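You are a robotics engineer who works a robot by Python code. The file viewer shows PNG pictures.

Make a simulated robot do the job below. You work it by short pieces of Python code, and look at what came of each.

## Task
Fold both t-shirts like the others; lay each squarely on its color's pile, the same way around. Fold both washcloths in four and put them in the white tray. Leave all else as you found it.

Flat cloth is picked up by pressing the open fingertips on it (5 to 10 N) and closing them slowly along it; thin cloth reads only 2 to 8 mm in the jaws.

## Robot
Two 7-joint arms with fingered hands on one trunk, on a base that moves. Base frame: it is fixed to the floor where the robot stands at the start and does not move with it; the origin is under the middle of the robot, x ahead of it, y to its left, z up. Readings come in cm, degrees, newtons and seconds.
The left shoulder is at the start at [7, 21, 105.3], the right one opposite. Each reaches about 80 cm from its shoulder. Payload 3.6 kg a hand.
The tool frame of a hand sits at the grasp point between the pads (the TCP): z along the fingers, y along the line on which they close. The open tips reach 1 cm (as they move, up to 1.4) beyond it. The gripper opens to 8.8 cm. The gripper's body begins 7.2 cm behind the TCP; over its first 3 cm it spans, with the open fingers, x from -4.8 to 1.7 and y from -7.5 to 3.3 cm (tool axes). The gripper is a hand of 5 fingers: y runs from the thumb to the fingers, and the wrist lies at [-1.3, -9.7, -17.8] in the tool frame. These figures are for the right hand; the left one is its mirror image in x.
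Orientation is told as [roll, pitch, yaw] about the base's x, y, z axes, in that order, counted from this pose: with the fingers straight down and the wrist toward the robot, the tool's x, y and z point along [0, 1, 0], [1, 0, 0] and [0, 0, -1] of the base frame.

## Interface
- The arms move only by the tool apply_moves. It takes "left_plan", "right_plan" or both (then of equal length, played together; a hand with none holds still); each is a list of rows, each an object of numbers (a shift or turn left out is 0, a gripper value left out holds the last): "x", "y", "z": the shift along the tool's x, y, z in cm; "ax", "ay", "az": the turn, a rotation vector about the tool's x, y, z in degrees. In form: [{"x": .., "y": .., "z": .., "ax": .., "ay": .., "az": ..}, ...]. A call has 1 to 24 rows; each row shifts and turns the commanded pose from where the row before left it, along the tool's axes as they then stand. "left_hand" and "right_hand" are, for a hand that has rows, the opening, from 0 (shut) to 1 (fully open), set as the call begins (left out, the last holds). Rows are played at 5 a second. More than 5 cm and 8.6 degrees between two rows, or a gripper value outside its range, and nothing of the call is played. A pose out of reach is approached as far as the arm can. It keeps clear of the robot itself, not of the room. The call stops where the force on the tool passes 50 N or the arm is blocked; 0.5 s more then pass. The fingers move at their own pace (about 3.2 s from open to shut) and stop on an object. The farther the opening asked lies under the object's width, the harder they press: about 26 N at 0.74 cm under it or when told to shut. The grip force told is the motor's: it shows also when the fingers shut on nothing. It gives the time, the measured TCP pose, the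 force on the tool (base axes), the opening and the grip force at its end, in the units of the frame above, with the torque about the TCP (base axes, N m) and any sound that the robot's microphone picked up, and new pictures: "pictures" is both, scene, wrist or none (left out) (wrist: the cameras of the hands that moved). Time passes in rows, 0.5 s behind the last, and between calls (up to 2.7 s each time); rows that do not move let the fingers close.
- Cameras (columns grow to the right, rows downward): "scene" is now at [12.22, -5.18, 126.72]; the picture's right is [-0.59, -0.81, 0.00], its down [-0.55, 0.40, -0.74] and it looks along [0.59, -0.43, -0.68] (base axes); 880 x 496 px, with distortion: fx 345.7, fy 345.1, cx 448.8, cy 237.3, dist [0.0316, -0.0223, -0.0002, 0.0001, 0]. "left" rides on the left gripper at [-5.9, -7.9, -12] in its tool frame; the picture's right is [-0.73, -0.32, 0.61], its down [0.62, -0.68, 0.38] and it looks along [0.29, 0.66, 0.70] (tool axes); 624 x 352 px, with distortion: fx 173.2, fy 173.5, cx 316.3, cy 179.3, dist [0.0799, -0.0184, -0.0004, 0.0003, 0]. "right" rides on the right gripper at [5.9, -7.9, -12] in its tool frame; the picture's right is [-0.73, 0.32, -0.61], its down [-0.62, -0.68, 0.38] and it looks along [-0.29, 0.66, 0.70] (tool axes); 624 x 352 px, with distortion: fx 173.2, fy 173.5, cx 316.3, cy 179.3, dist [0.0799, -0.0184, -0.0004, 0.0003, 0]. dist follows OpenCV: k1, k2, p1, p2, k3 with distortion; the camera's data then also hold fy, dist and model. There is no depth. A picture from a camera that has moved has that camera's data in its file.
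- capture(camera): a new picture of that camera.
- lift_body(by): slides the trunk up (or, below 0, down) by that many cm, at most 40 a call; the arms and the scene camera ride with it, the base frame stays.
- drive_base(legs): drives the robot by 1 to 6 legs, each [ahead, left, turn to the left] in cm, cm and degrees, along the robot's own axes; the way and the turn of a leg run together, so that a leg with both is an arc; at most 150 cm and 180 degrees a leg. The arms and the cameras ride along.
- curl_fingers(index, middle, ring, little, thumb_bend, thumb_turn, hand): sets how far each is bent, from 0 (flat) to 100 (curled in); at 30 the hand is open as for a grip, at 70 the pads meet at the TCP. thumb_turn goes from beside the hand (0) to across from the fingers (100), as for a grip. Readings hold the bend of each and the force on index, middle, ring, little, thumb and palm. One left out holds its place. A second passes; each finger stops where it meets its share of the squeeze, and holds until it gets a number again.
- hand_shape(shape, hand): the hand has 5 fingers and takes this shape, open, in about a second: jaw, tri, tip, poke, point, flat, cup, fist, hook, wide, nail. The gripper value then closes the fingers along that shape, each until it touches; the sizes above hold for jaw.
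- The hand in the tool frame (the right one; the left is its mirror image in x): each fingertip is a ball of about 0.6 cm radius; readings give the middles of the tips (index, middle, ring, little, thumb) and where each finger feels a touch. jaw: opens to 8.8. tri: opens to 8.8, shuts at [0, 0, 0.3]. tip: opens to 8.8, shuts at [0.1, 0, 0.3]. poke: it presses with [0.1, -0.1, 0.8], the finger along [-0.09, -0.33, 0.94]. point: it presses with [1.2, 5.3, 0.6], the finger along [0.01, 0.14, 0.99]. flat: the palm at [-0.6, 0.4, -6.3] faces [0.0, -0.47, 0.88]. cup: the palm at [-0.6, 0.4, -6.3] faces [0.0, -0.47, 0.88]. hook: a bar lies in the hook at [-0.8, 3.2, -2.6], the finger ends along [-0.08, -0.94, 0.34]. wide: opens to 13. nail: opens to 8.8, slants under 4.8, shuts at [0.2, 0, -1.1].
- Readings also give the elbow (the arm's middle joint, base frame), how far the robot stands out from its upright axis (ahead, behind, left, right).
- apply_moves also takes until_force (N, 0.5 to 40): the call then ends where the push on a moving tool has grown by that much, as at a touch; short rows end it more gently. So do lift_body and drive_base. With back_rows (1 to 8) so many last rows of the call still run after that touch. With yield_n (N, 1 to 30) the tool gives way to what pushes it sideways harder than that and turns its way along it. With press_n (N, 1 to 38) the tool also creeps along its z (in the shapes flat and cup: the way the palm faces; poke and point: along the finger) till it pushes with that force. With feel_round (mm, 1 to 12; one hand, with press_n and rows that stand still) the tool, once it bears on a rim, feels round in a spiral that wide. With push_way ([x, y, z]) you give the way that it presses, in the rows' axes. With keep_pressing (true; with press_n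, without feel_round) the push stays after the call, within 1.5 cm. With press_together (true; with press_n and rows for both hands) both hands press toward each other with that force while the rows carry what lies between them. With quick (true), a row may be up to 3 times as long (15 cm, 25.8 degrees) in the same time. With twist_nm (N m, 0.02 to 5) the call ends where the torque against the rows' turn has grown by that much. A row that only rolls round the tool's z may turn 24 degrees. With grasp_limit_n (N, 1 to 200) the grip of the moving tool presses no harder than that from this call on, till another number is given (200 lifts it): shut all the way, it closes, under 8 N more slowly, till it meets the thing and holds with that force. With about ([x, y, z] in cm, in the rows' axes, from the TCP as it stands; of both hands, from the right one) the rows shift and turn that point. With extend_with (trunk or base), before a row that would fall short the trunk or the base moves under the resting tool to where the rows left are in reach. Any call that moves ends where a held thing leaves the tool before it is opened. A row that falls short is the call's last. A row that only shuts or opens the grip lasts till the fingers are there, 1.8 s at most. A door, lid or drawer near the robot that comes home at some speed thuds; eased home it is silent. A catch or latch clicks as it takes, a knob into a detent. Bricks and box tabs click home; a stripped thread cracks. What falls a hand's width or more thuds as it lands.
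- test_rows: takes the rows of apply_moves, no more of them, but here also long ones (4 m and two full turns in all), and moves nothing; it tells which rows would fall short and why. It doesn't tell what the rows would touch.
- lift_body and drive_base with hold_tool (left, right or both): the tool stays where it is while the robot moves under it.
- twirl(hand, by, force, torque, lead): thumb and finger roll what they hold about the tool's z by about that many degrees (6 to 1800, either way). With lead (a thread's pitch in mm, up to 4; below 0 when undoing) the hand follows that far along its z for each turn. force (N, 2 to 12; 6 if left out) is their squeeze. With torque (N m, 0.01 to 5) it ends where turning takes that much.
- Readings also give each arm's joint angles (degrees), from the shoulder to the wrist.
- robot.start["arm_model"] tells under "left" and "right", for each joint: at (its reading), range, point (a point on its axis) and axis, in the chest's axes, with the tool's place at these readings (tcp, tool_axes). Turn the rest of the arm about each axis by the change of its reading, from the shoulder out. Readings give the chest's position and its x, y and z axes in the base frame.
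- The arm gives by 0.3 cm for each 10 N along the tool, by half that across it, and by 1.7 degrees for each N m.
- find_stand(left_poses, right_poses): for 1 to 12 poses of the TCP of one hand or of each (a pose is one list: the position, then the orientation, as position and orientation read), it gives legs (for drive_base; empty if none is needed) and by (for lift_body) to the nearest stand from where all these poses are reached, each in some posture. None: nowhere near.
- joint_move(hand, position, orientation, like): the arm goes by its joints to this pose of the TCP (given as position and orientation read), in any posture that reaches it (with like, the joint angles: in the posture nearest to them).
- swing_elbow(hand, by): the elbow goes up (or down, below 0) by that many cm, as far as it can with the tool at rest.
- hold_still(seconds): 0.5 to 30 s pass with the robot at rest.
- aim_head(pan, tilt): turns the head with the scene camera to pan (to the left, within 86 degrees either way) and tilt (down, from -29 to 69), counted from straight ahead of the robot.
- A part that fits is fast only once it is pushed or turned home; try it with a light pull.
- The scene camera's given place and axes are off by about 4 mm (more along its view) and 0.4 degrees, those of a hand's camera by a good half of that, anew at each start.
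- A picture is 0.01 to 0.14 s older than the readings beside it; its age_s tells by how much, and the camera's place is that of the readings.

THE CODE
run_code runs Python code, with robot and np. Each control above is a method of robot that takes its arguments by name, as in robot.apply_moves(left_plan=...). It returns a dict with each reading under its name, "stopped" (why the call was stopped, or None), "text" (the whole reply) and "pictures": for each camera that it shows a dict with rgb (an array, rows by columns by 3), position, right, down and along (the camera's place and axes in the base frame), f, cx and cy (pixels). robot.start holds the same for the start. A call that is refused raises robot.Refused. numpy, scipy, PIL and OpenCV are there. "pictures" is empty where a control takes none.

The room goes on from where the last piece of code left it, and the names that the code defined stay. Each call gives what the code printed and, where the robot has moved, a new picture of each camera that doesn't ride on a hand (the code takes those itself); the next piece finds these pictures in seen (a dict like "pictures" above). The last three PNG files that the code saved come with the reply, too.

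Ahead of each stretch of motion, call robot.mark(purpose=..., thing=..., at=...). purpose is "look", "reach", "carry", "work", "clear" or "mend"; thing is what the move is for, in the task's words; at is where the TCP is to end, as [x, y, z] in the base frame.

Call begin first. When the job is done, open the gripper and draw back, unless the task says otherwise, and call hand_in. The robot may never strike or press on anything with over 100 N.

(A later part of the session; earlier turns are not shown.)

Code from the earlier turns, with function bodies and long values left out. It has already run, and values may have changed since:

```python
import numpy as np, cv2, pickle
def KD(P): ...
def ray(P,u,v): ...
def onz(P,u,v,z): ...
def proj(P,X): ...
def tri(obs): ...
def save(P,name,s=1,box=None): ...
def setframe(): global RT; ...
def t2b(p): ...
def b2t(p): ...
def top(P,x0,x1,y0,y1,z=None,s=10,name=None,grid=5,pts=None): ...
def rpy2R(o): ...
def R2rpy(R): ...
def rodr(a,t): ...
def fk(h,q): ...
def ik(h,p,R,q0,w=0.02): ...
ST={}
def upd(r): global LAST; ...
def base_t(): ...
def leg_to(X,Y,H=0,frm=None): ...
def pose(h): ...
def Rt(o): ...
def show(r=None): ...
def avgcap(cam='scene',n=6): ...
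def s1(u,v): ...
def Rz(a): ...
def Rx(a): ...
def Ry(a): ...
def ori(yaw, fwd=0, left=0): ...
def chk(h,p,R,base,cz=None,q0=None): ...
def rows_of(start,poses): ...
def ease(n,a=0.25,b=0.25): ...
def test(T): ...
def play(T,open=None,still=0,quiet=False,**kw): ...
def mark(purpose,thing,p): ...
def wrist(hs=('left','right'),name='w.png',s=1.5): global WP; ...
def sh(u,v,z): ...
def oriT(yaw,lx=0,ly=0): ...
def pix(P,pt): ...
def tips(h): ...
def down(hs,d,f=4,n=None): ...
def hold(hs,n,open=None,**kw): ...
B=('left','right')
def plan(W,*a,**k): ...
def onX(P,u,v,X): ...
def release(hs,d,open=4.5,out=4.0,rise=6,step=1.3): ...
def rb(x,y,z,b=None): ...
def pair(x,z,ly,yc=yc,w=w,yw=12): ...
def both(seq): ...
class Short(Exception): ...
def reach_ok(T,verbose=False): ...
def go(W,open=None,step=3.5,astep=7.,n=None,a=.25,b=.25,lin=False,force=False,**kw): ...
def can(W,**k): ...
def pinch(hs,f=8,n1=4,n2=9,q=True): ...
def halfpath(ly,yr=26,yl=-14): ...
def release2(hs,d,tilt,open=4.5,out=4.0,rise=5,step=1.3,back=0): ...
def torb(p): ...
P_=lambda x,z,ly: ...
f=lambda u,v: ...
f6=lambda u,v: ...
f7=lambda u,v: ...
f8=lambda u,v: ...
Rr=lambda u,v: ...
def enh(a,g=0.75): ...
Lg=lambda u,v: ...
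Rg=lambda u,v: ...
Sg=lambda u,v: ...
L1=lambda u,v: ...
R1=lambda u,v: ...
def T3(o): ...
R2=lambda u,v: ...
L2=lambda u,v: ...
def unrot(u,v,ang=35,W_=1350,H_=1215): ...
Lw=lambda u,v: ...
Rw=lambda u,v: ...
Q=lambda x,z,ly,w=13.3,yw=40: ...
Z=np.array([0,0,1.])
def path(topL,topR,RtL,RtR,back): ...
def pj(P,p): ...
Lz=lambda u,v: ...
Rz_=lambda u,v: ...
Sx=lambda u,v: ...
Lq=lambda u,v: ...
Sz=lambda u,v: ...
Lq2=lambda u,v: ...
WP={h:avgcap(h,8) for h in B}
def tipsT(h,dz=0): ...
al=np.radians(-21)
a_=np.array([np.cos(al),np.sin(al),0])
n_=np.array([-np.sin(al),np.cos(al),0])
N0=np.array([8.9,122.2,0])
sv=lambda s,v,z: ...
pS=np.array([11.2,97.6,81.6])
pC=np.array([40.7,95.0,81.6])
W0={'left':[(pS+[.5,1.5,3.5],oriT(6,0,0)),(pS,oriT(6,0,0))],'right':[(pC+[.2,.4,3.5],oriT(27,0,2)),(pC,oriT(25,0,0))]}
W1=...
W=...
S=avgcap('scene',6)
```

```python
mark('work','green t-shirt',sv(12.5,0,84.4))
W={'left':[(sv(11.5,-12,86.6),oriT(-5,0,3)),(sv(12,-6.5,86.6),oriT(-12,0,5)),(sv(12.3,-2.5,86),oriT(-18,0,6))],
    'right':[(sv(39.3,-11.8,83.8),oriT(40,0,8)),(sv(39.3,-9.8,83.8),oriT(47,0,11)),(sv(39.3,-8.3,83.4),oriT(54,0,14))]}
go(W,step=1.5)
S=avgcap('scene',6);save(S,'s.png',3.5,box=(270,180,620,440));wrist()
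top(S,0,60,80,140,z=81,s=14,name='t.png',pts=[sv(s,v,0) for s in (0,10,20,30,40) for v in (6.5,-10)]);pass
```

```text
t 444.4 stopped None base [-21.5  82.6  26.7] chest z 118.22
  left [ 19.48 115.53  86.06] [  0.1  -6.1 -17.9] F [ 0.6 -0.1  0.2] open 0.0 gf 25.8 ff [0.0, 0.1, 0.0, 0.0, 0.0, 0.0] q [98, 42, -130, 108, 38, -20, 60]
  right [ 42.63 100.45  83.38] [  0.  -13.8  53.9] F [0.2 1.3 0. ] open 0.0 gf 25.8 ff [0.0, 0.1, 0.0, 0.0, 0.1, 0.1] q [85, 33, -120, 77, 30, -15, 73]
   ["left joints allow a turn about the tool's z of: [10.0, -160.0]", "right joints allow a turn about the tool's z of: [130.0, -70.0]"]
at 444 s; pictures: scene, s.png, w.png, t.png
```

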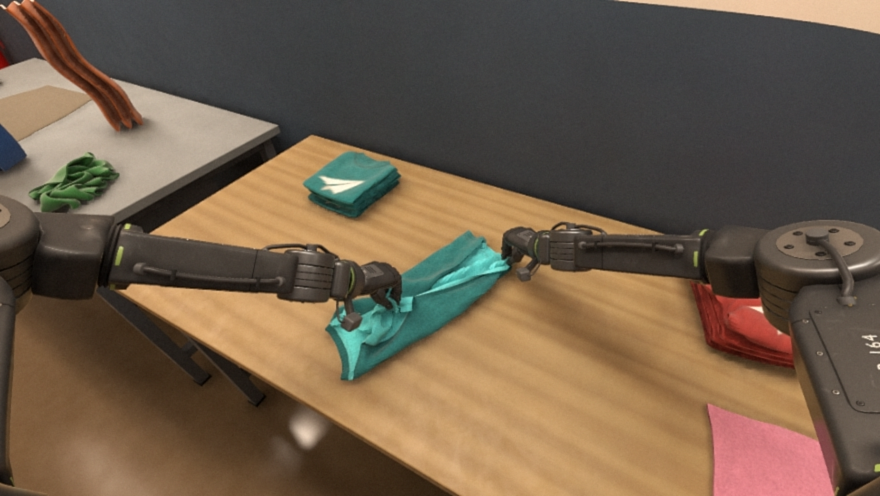

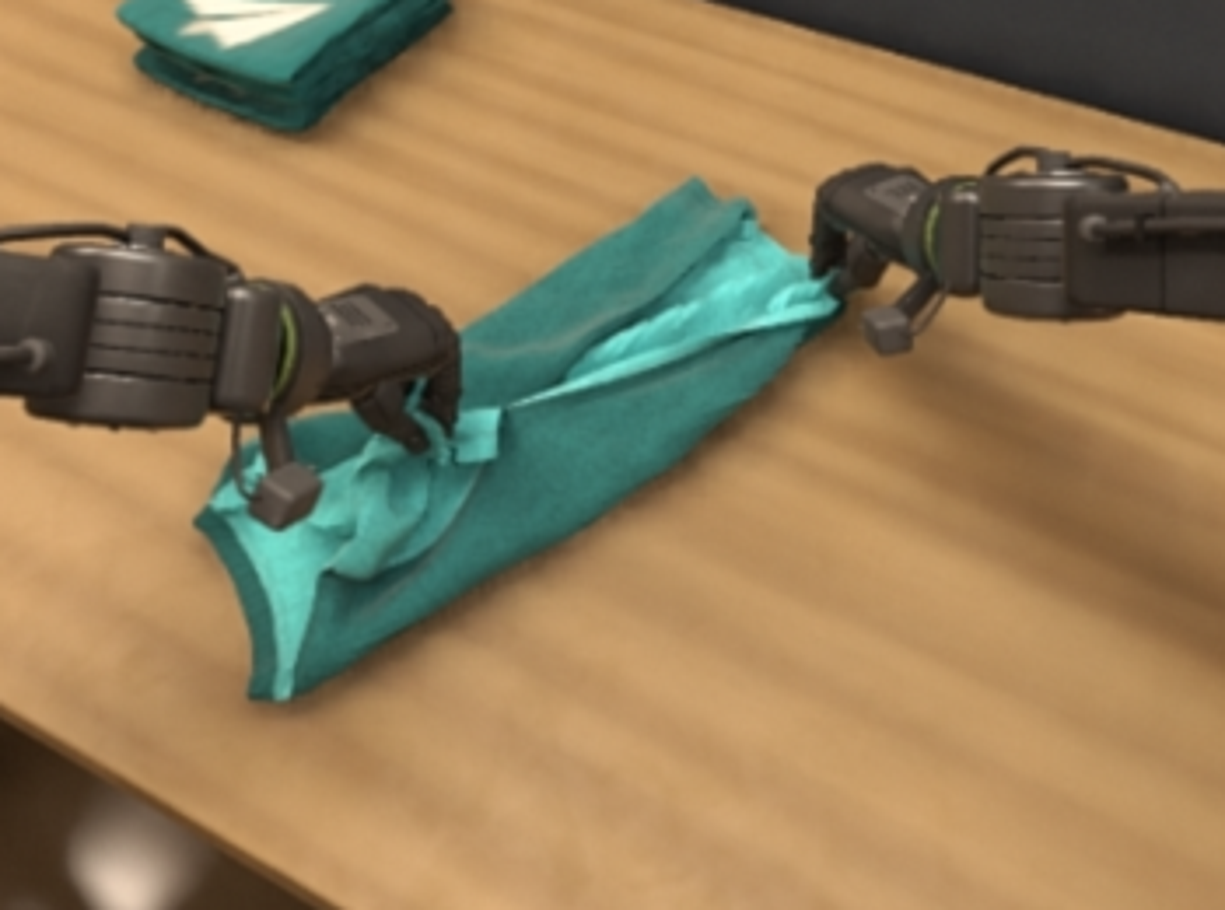

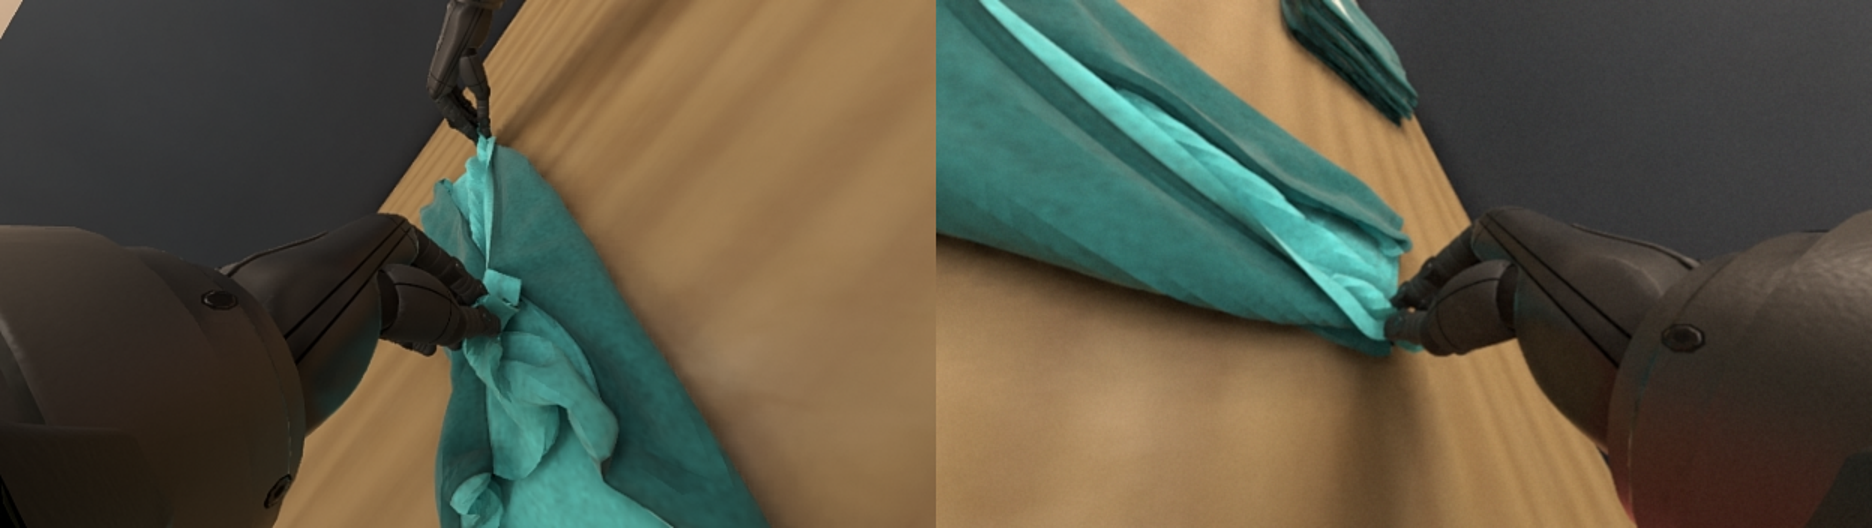

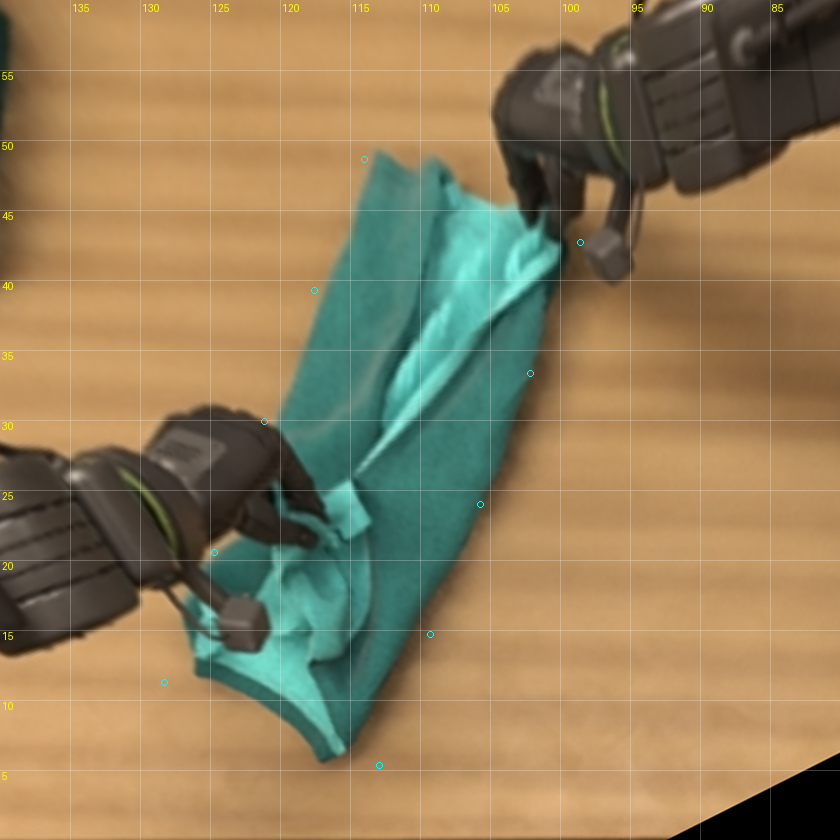

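```python
go({'left':[(sv(13.3,0.3,84.4),oriT(-22,0,6))],'right':[(sv(38.8,-7.8,82.3),oriT(58,0,14))]},n=3,quiet=True)
mark('clear','green t-shirt',sv(5,10,92))
W={'left':[sv(12.7,0.7,84.2),sv(10.5,2,84.1),sv(7.5,3.6,84.8),sv(6,5,87.5),(sv(6,14,93),oriT(-25,0,8))],
   'right':[sv(38.9,-7.3,82.2),sv(39.2,-6.2,82.5),sv(39.5,-5,83.6),sv(39.5,-5,86.5),(sv(37,-11,92),oriT(40,0,12))]}
go(W,open={'left':2.8,'right':3.8},step=1.3,a=.6,b=.2)
S=avgcap('scene',6);save(S,'s.png',3.5,box=(270,180,620,440));wrist()
top(S,0,60,80,140,z=81,s=14,name='t.png',pts=[sv(s,v,0) for s in (0,10,20,30,40) for v in (6.5,-10)]);pass
```

```text
t 452.1 stopped None base [-21.5  82.6  26.7] chest z 118.25
  left [ 19.41 133.12  93.05] [  0.3  -7.9 -24.8] F [-0.1 -0.6  0.1] open 2.63 gf 0.1 ff [0.0, 0.0, 0.1, 0.1, 0.1, 0.0] q [55, 54, -53, 83, 94, -56, -37]
  right [39.47 98.72 91.99] [  0.1 -12.5  40.3] F [ 1.1  1.3 -0.1] open 3.83 gf 0.0 ff [0.0, 0.0, 0.0, 0.0, 0.0, 0.0] q [100, 38, -123, 99, 34, -38, 86]
   ["left joints allow a turn about the tool's z of: [40.0, -160.0]", "right joints allow a turn about the tool's z of: [120.0, -30.0]"]
at 452 s; pictures: scene, s.png, w.png, t.png
```

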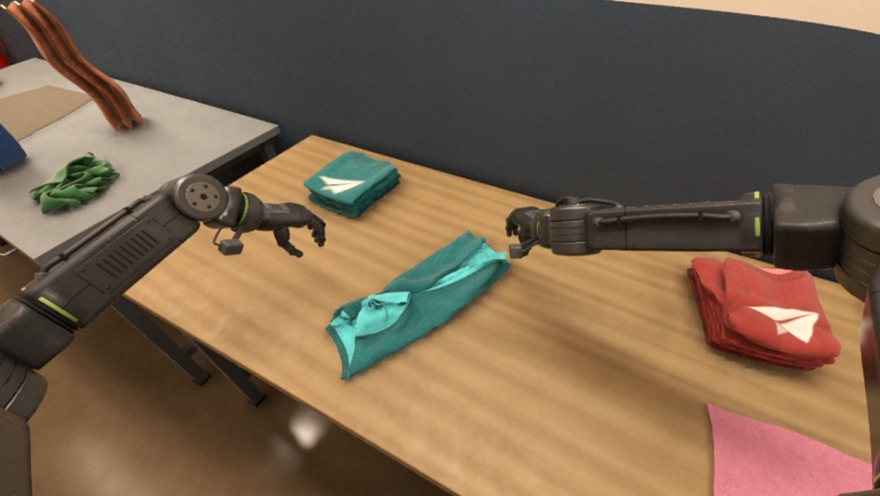

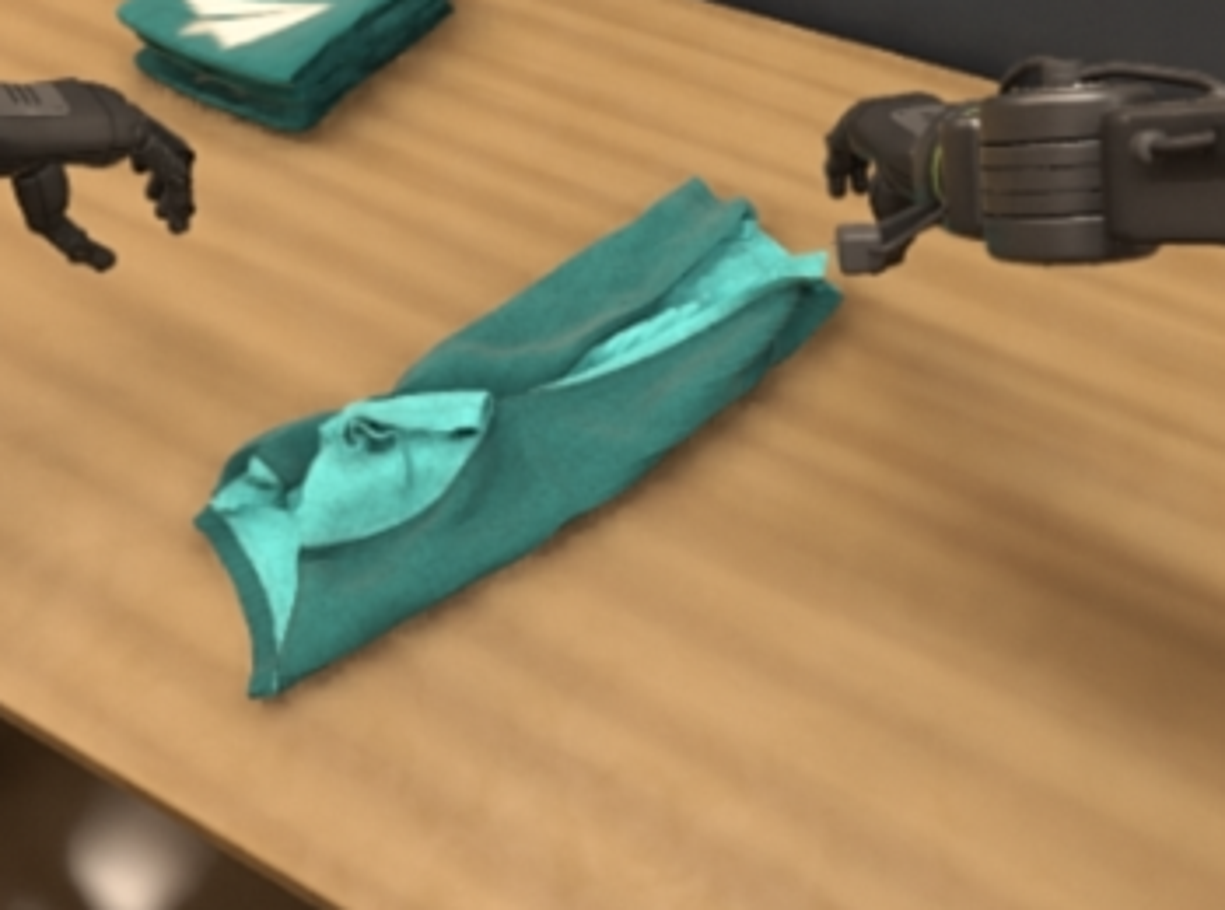

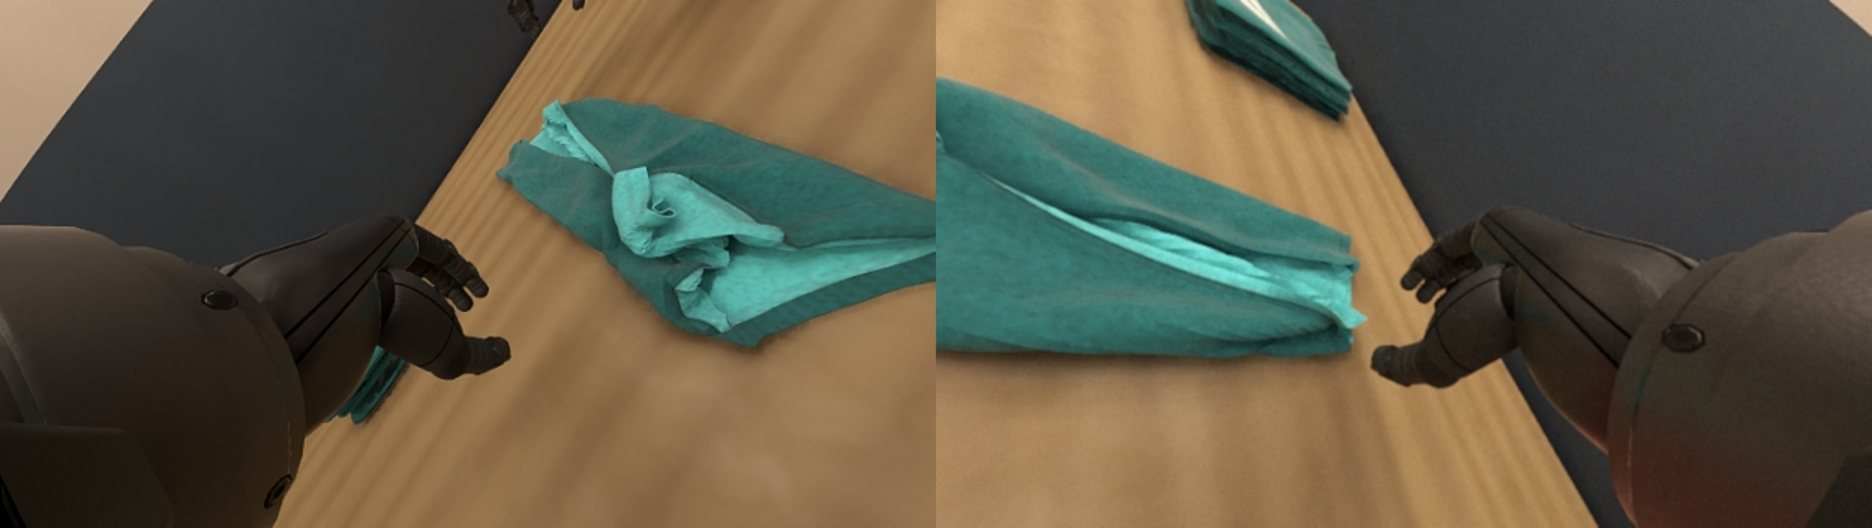

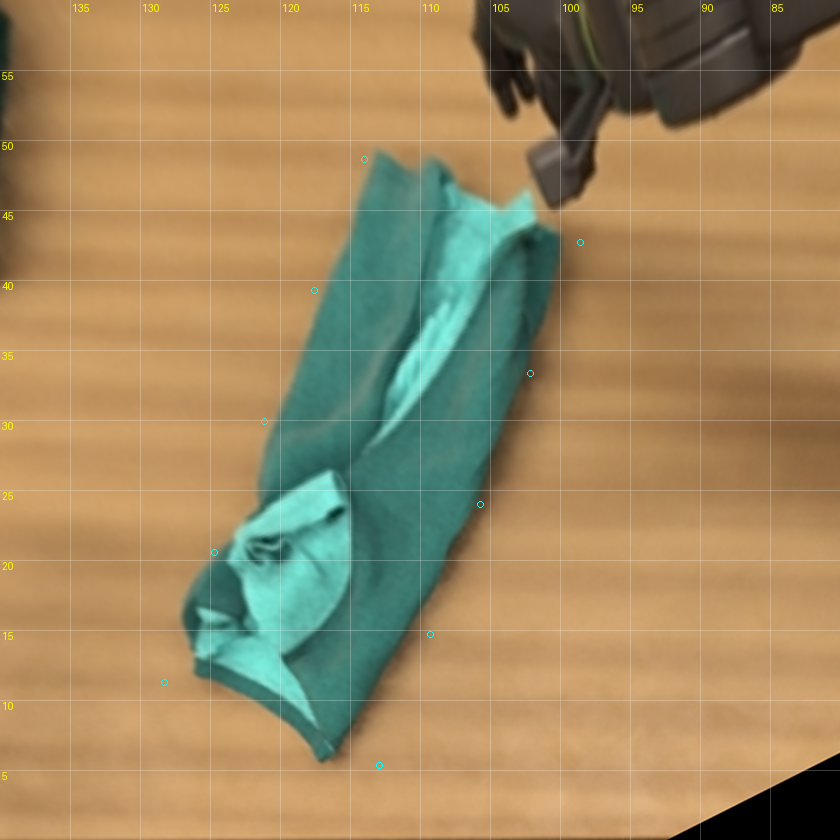

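```python
mark('reach','green t-shirt',sv(11,4,84))
r=upd(robot.drive_base(legs=[leg_to(-23,126,-19)]));show();H=base_t()[2]
S=avgcap('scene',8);G5=S;save(S,'s.png',4,box=(320,220,580,470))
top(S,0,55,95,135,z=81.2,s=18,name='t.png',pts=[sv(s,v,0) for s in (0,10,20,30,40) for v in (6.5,-10)]);pass
```

```text
t 455.4 stopped None base [-22.7 125.8 -18.8] chest z 118.24
  left [ 41.62 131.43  93.01] [  0.3  -7.9 -70.6] F [-0.   0.1  0.3] open 2.63 gf 0.0 ff [0.1, 0.1, 0.1, 0.0, 0.1, 0.0] q [55, 54, -53, 83, 94, -56, -37]
  right [30.87 93.1  91.99] [ -0.3 -12.3  -5.4] F [ 1.3 -0.1 -0.4] open 3.83 gf 0.0 ff [0.0, 0.0, 0.1, 0.0, 0.0, 0.0] q [100, 38, -124, 99, 34, -38, 85]
at 455 s; pictures: scene, s.png, t.png
```

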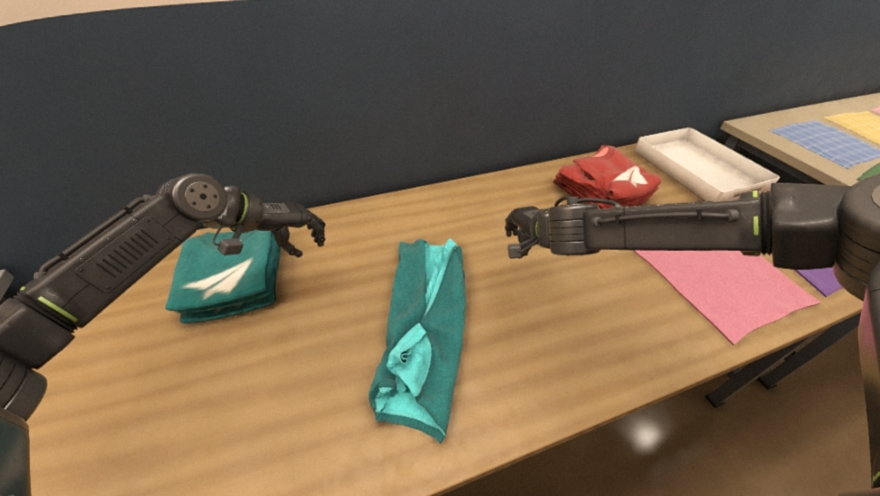

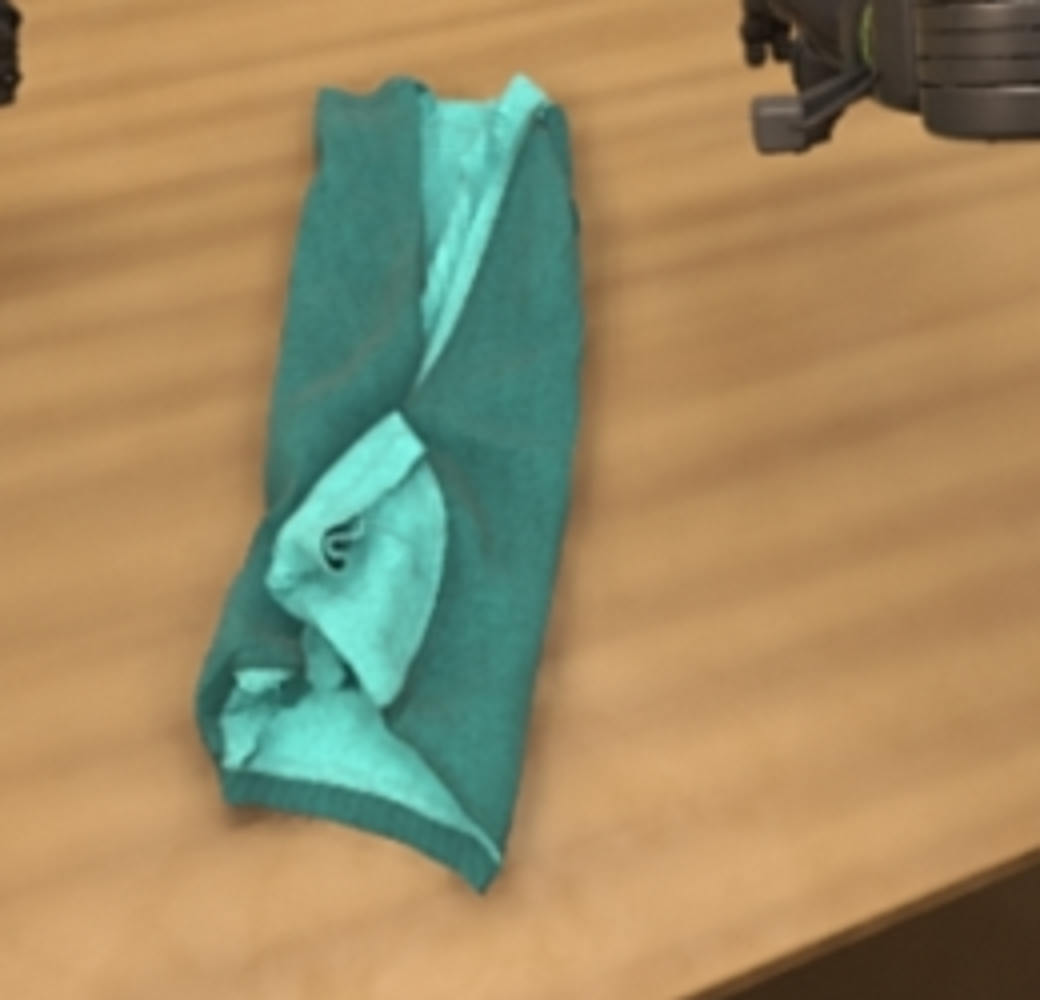

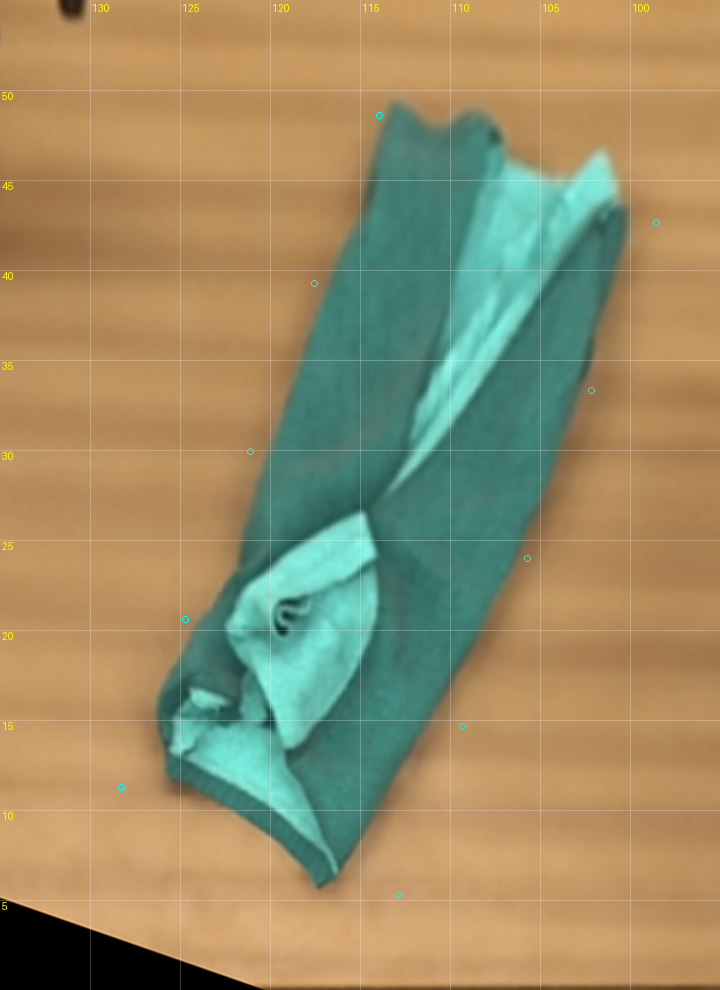

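```python
Sg=lambda u,v:(G5,320+u/4,220+v/4);Lw=lambda u,v:(WP['left'],u/1.5,v/1.5)
for k,o in dict(tc=[Sg(268,582),Lw(645,256)],spiral=[Sg(338,548),Lw(663,208)],low=[Sg(398,412),Lw(614,174)],low2=[Sg(425,447),Lw(646,168)],shR=[Sg(385,707),Lw(783,236)],lsl=[Sg(325,688),Lw(728,260)],neckL=[Sg(228,805),Lw(756,347)]).items(): print(k,*T3(o))
save(enh(WP['left']['rgb']),'w.png',8,box=(385,90,545,240))
save(enh(G5['rgb']),'s.png',10,box=(360,310,470,450))
top(G5,30,70,135,170,z=85.5,s=18,name='t.png');pass
```

```text
tc [ 18.7 122.3  83.2] [0.33, 0.33]
spiral [ 18.4 119.2  85.1] [0.15, 0.15]
low [ 24.9 115.   83.5] [0.04, 0.04]
low2 [ 22.6 114.3  83.5] [0.16, 0.16]
shR [ 12.5 119.   83. ] [0.04, 0.04]
lsl [ 14.1 121.   82.7] [0.06, 0.06]
neckL [ 11.2 125.6  82.2] [0.15, 0.15]
at 455 s; pictures: w.png, s.png, t.png
```

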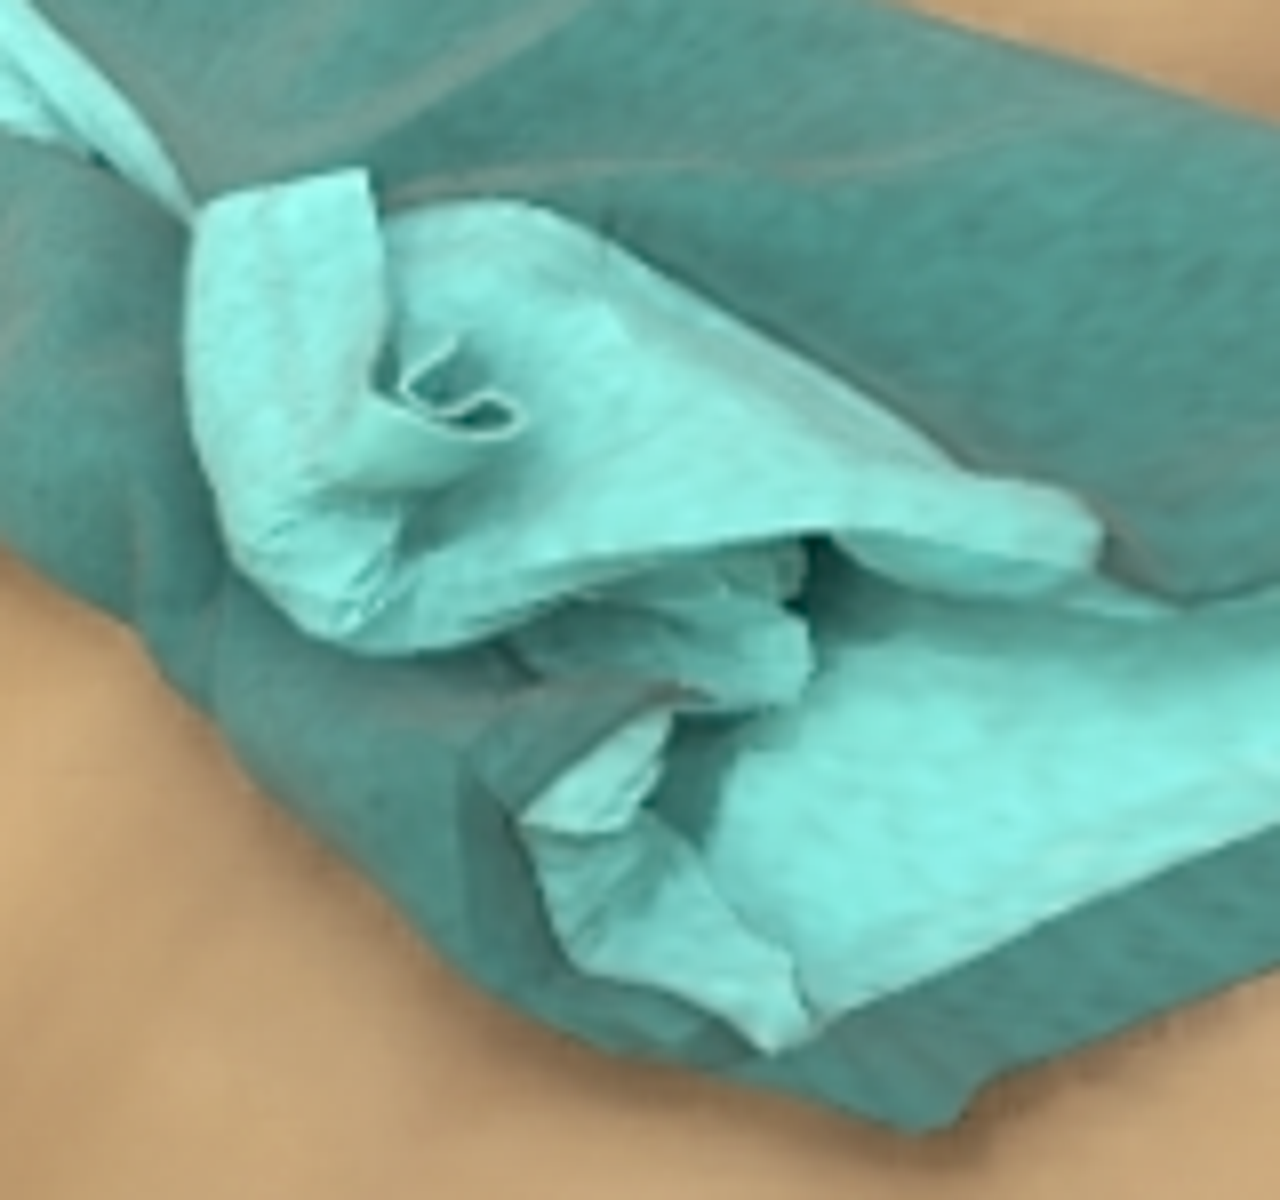

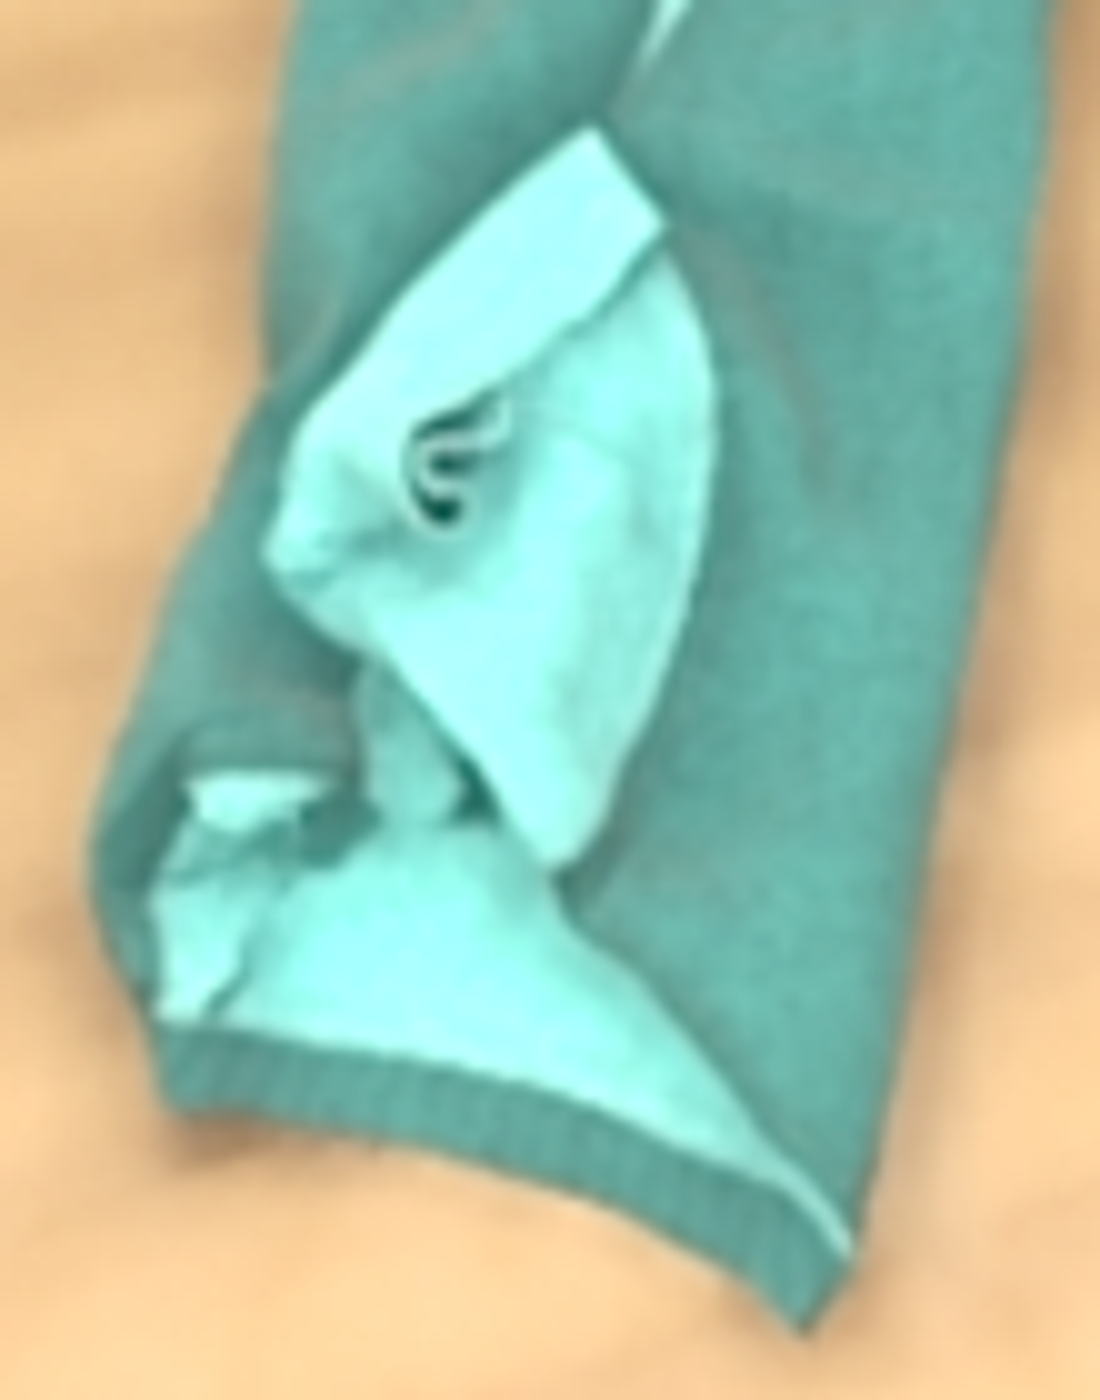

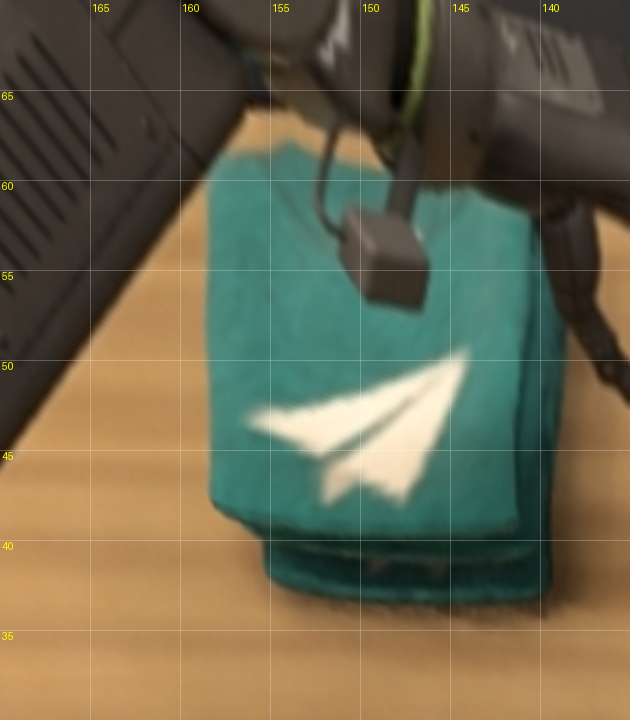

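```python
pP=np.array([18.7,119.0,84.6]);RP=oriT(5,0,3)
W0={'right':[(np.array([22,112,90.5]),oriT(2,0,6)),(pP+[0,-.4,3],RP),(pP,RP)],'left':[(np.array([32,133,93.]),oriT(-62,0,6)),(np.array([24,135,93.]),oriT(-55,0,5)),(np.array([22,135,93.]),oriT(-54,0,5))]}
W1={'right':[(np.array([17.5,115.5,90.5]),oriT(2,0,4)),(np.array([15,111,93.5]),oriT(0,0,5)),(np.array([12.6,104.5,89.]),oriT(-2,0,3)),(np.array([10.6,99.2,83.6]),oriT(-4,0,2))]}
print(can({'right':W0['right']+W1['right']},step=2.5))
mark('mend','green t-shirt',pP)
go(W0,open={'right':3.8,'left':4.0},step=2.8)
wrist(name='w0.png')
```

```text
30 rows: every row is in reach
True
t 459.4 stopped None base [-22.7 125.8 -18.8] chest z 117.95
  left [ 21.95 134.91  93.01] [  0.1  -5.2 -54.1] F [ 0.1 -0.2  0.3] open 3.76 gf 0.0 ff [0.0, 0.0, 0.0, 0.0, 0.0, 0.0] q [37, 86, -55, 138, 57, -41, 26]
  right [ 18.7  118.9   84.61] [ 0.2 -3.   5. ] F [ 0.3 -0.1 -0.3] open 3.83 gf 0.1 ff [0.0, 0.0, 0.0, 0.0, 0.1, 0.0] q [88, 10, -119, 114, 30, -66, 103]
   ["left joints allow a turn about the tool's z of: [210.0, -20.0]", "right joints allow a turn about the tool's z of: [90.0, -170.0]"]
at 459 s; pictures: scene, w0.png
```

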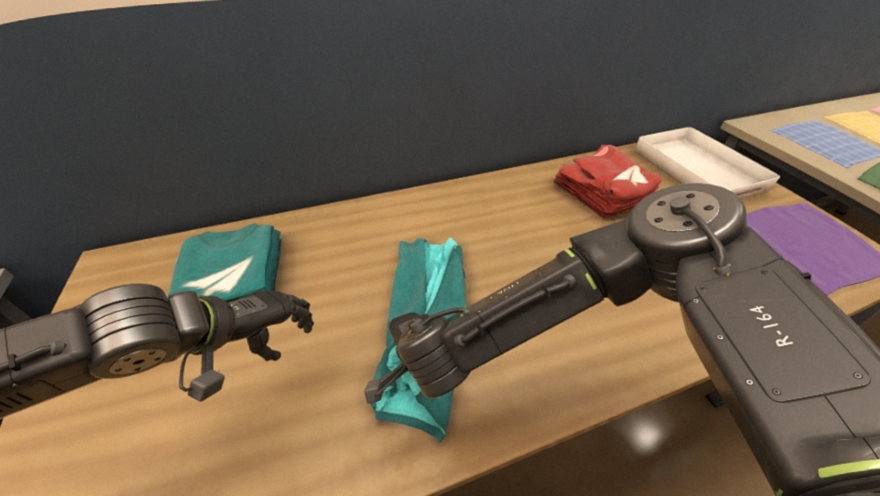

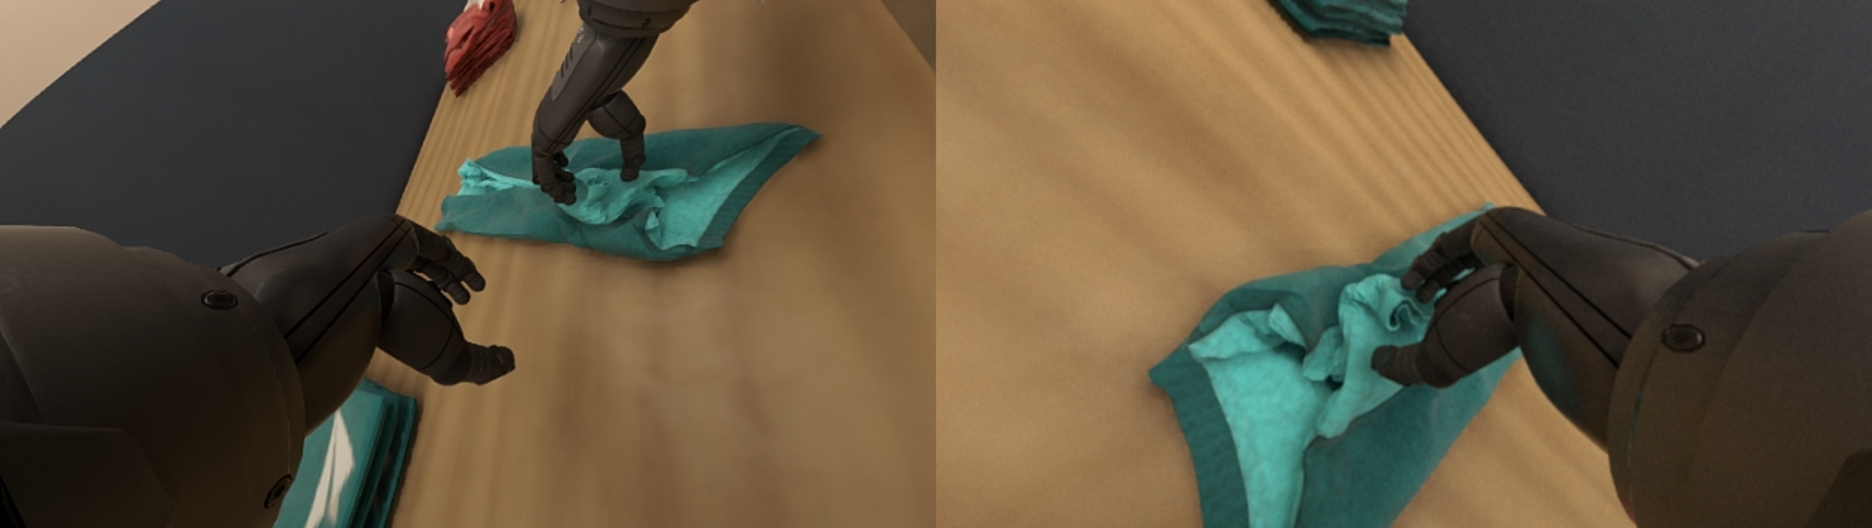

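```python
hold(('right',),8,open=0)
assert ST['right_finger_force']>10
go(W1,step=1.8)
S=avgcap('scene',8);save(S,'s.png',4,box=(320,220,600,480));wrist()
top(S,0,55,90,135,z=81.2,s=16,name='t.png');pass
```

```text
t 463.2 stopped None base [-22.7 125.8 -18.8] chest z 117.95
  left [ 21.94 134.9   93.01] [  0.1  -5.3 -54.1] F [ 0.1 -0.4  0.5] open 3.76 gf 0.1 ff [0.0, 0.1, 0.0, 0.0, 0.1, 0.1] q [37, 86, -55, 138, 57, -41, 26]
  right [ 18.7  118.9   84.61] [ 0.1 -3.   5.1] F [ 0.5  0.1 -0.5] open 0.0 gf 25.7 ff [0.1, 0.0, 0.0, 0.1, 0.0, 0.0] q [88, 10, -119, 114, 30, -66, 103]
   ["right joints allow a turn about the tool's z of: [90.0, -170.0]"]
t 467.7 stopped None base [-22.7 125.8 -18.8] chest z 118.16
  left [ 21.92 134.85  93.03] [  0.1  -5.2 -54.1] F [-0.4  0.1  0.3] open 3.76 gf 0.1 ff [0.1, 0.0, 0.0, 0.1, 0.0, 0.1] q [37, 86, -55, 138, 56, -41, 26]
  right [10.55 99.17 83.65] [-0.  -2.4 -3.9] F [ 0.9  0.3 -0.3] open 0.0 gf 26.0 ff [0.1, 0.0, 0.0, 0.1, 0.0, 0.0] q [86, 52, -126, 133, 15, -60, 95]
   ["right joints allow a turn about the tool's z of: [20.0, -50.0]"]
at 468 s; pictures: scene, s.png, w.png, t.png
```

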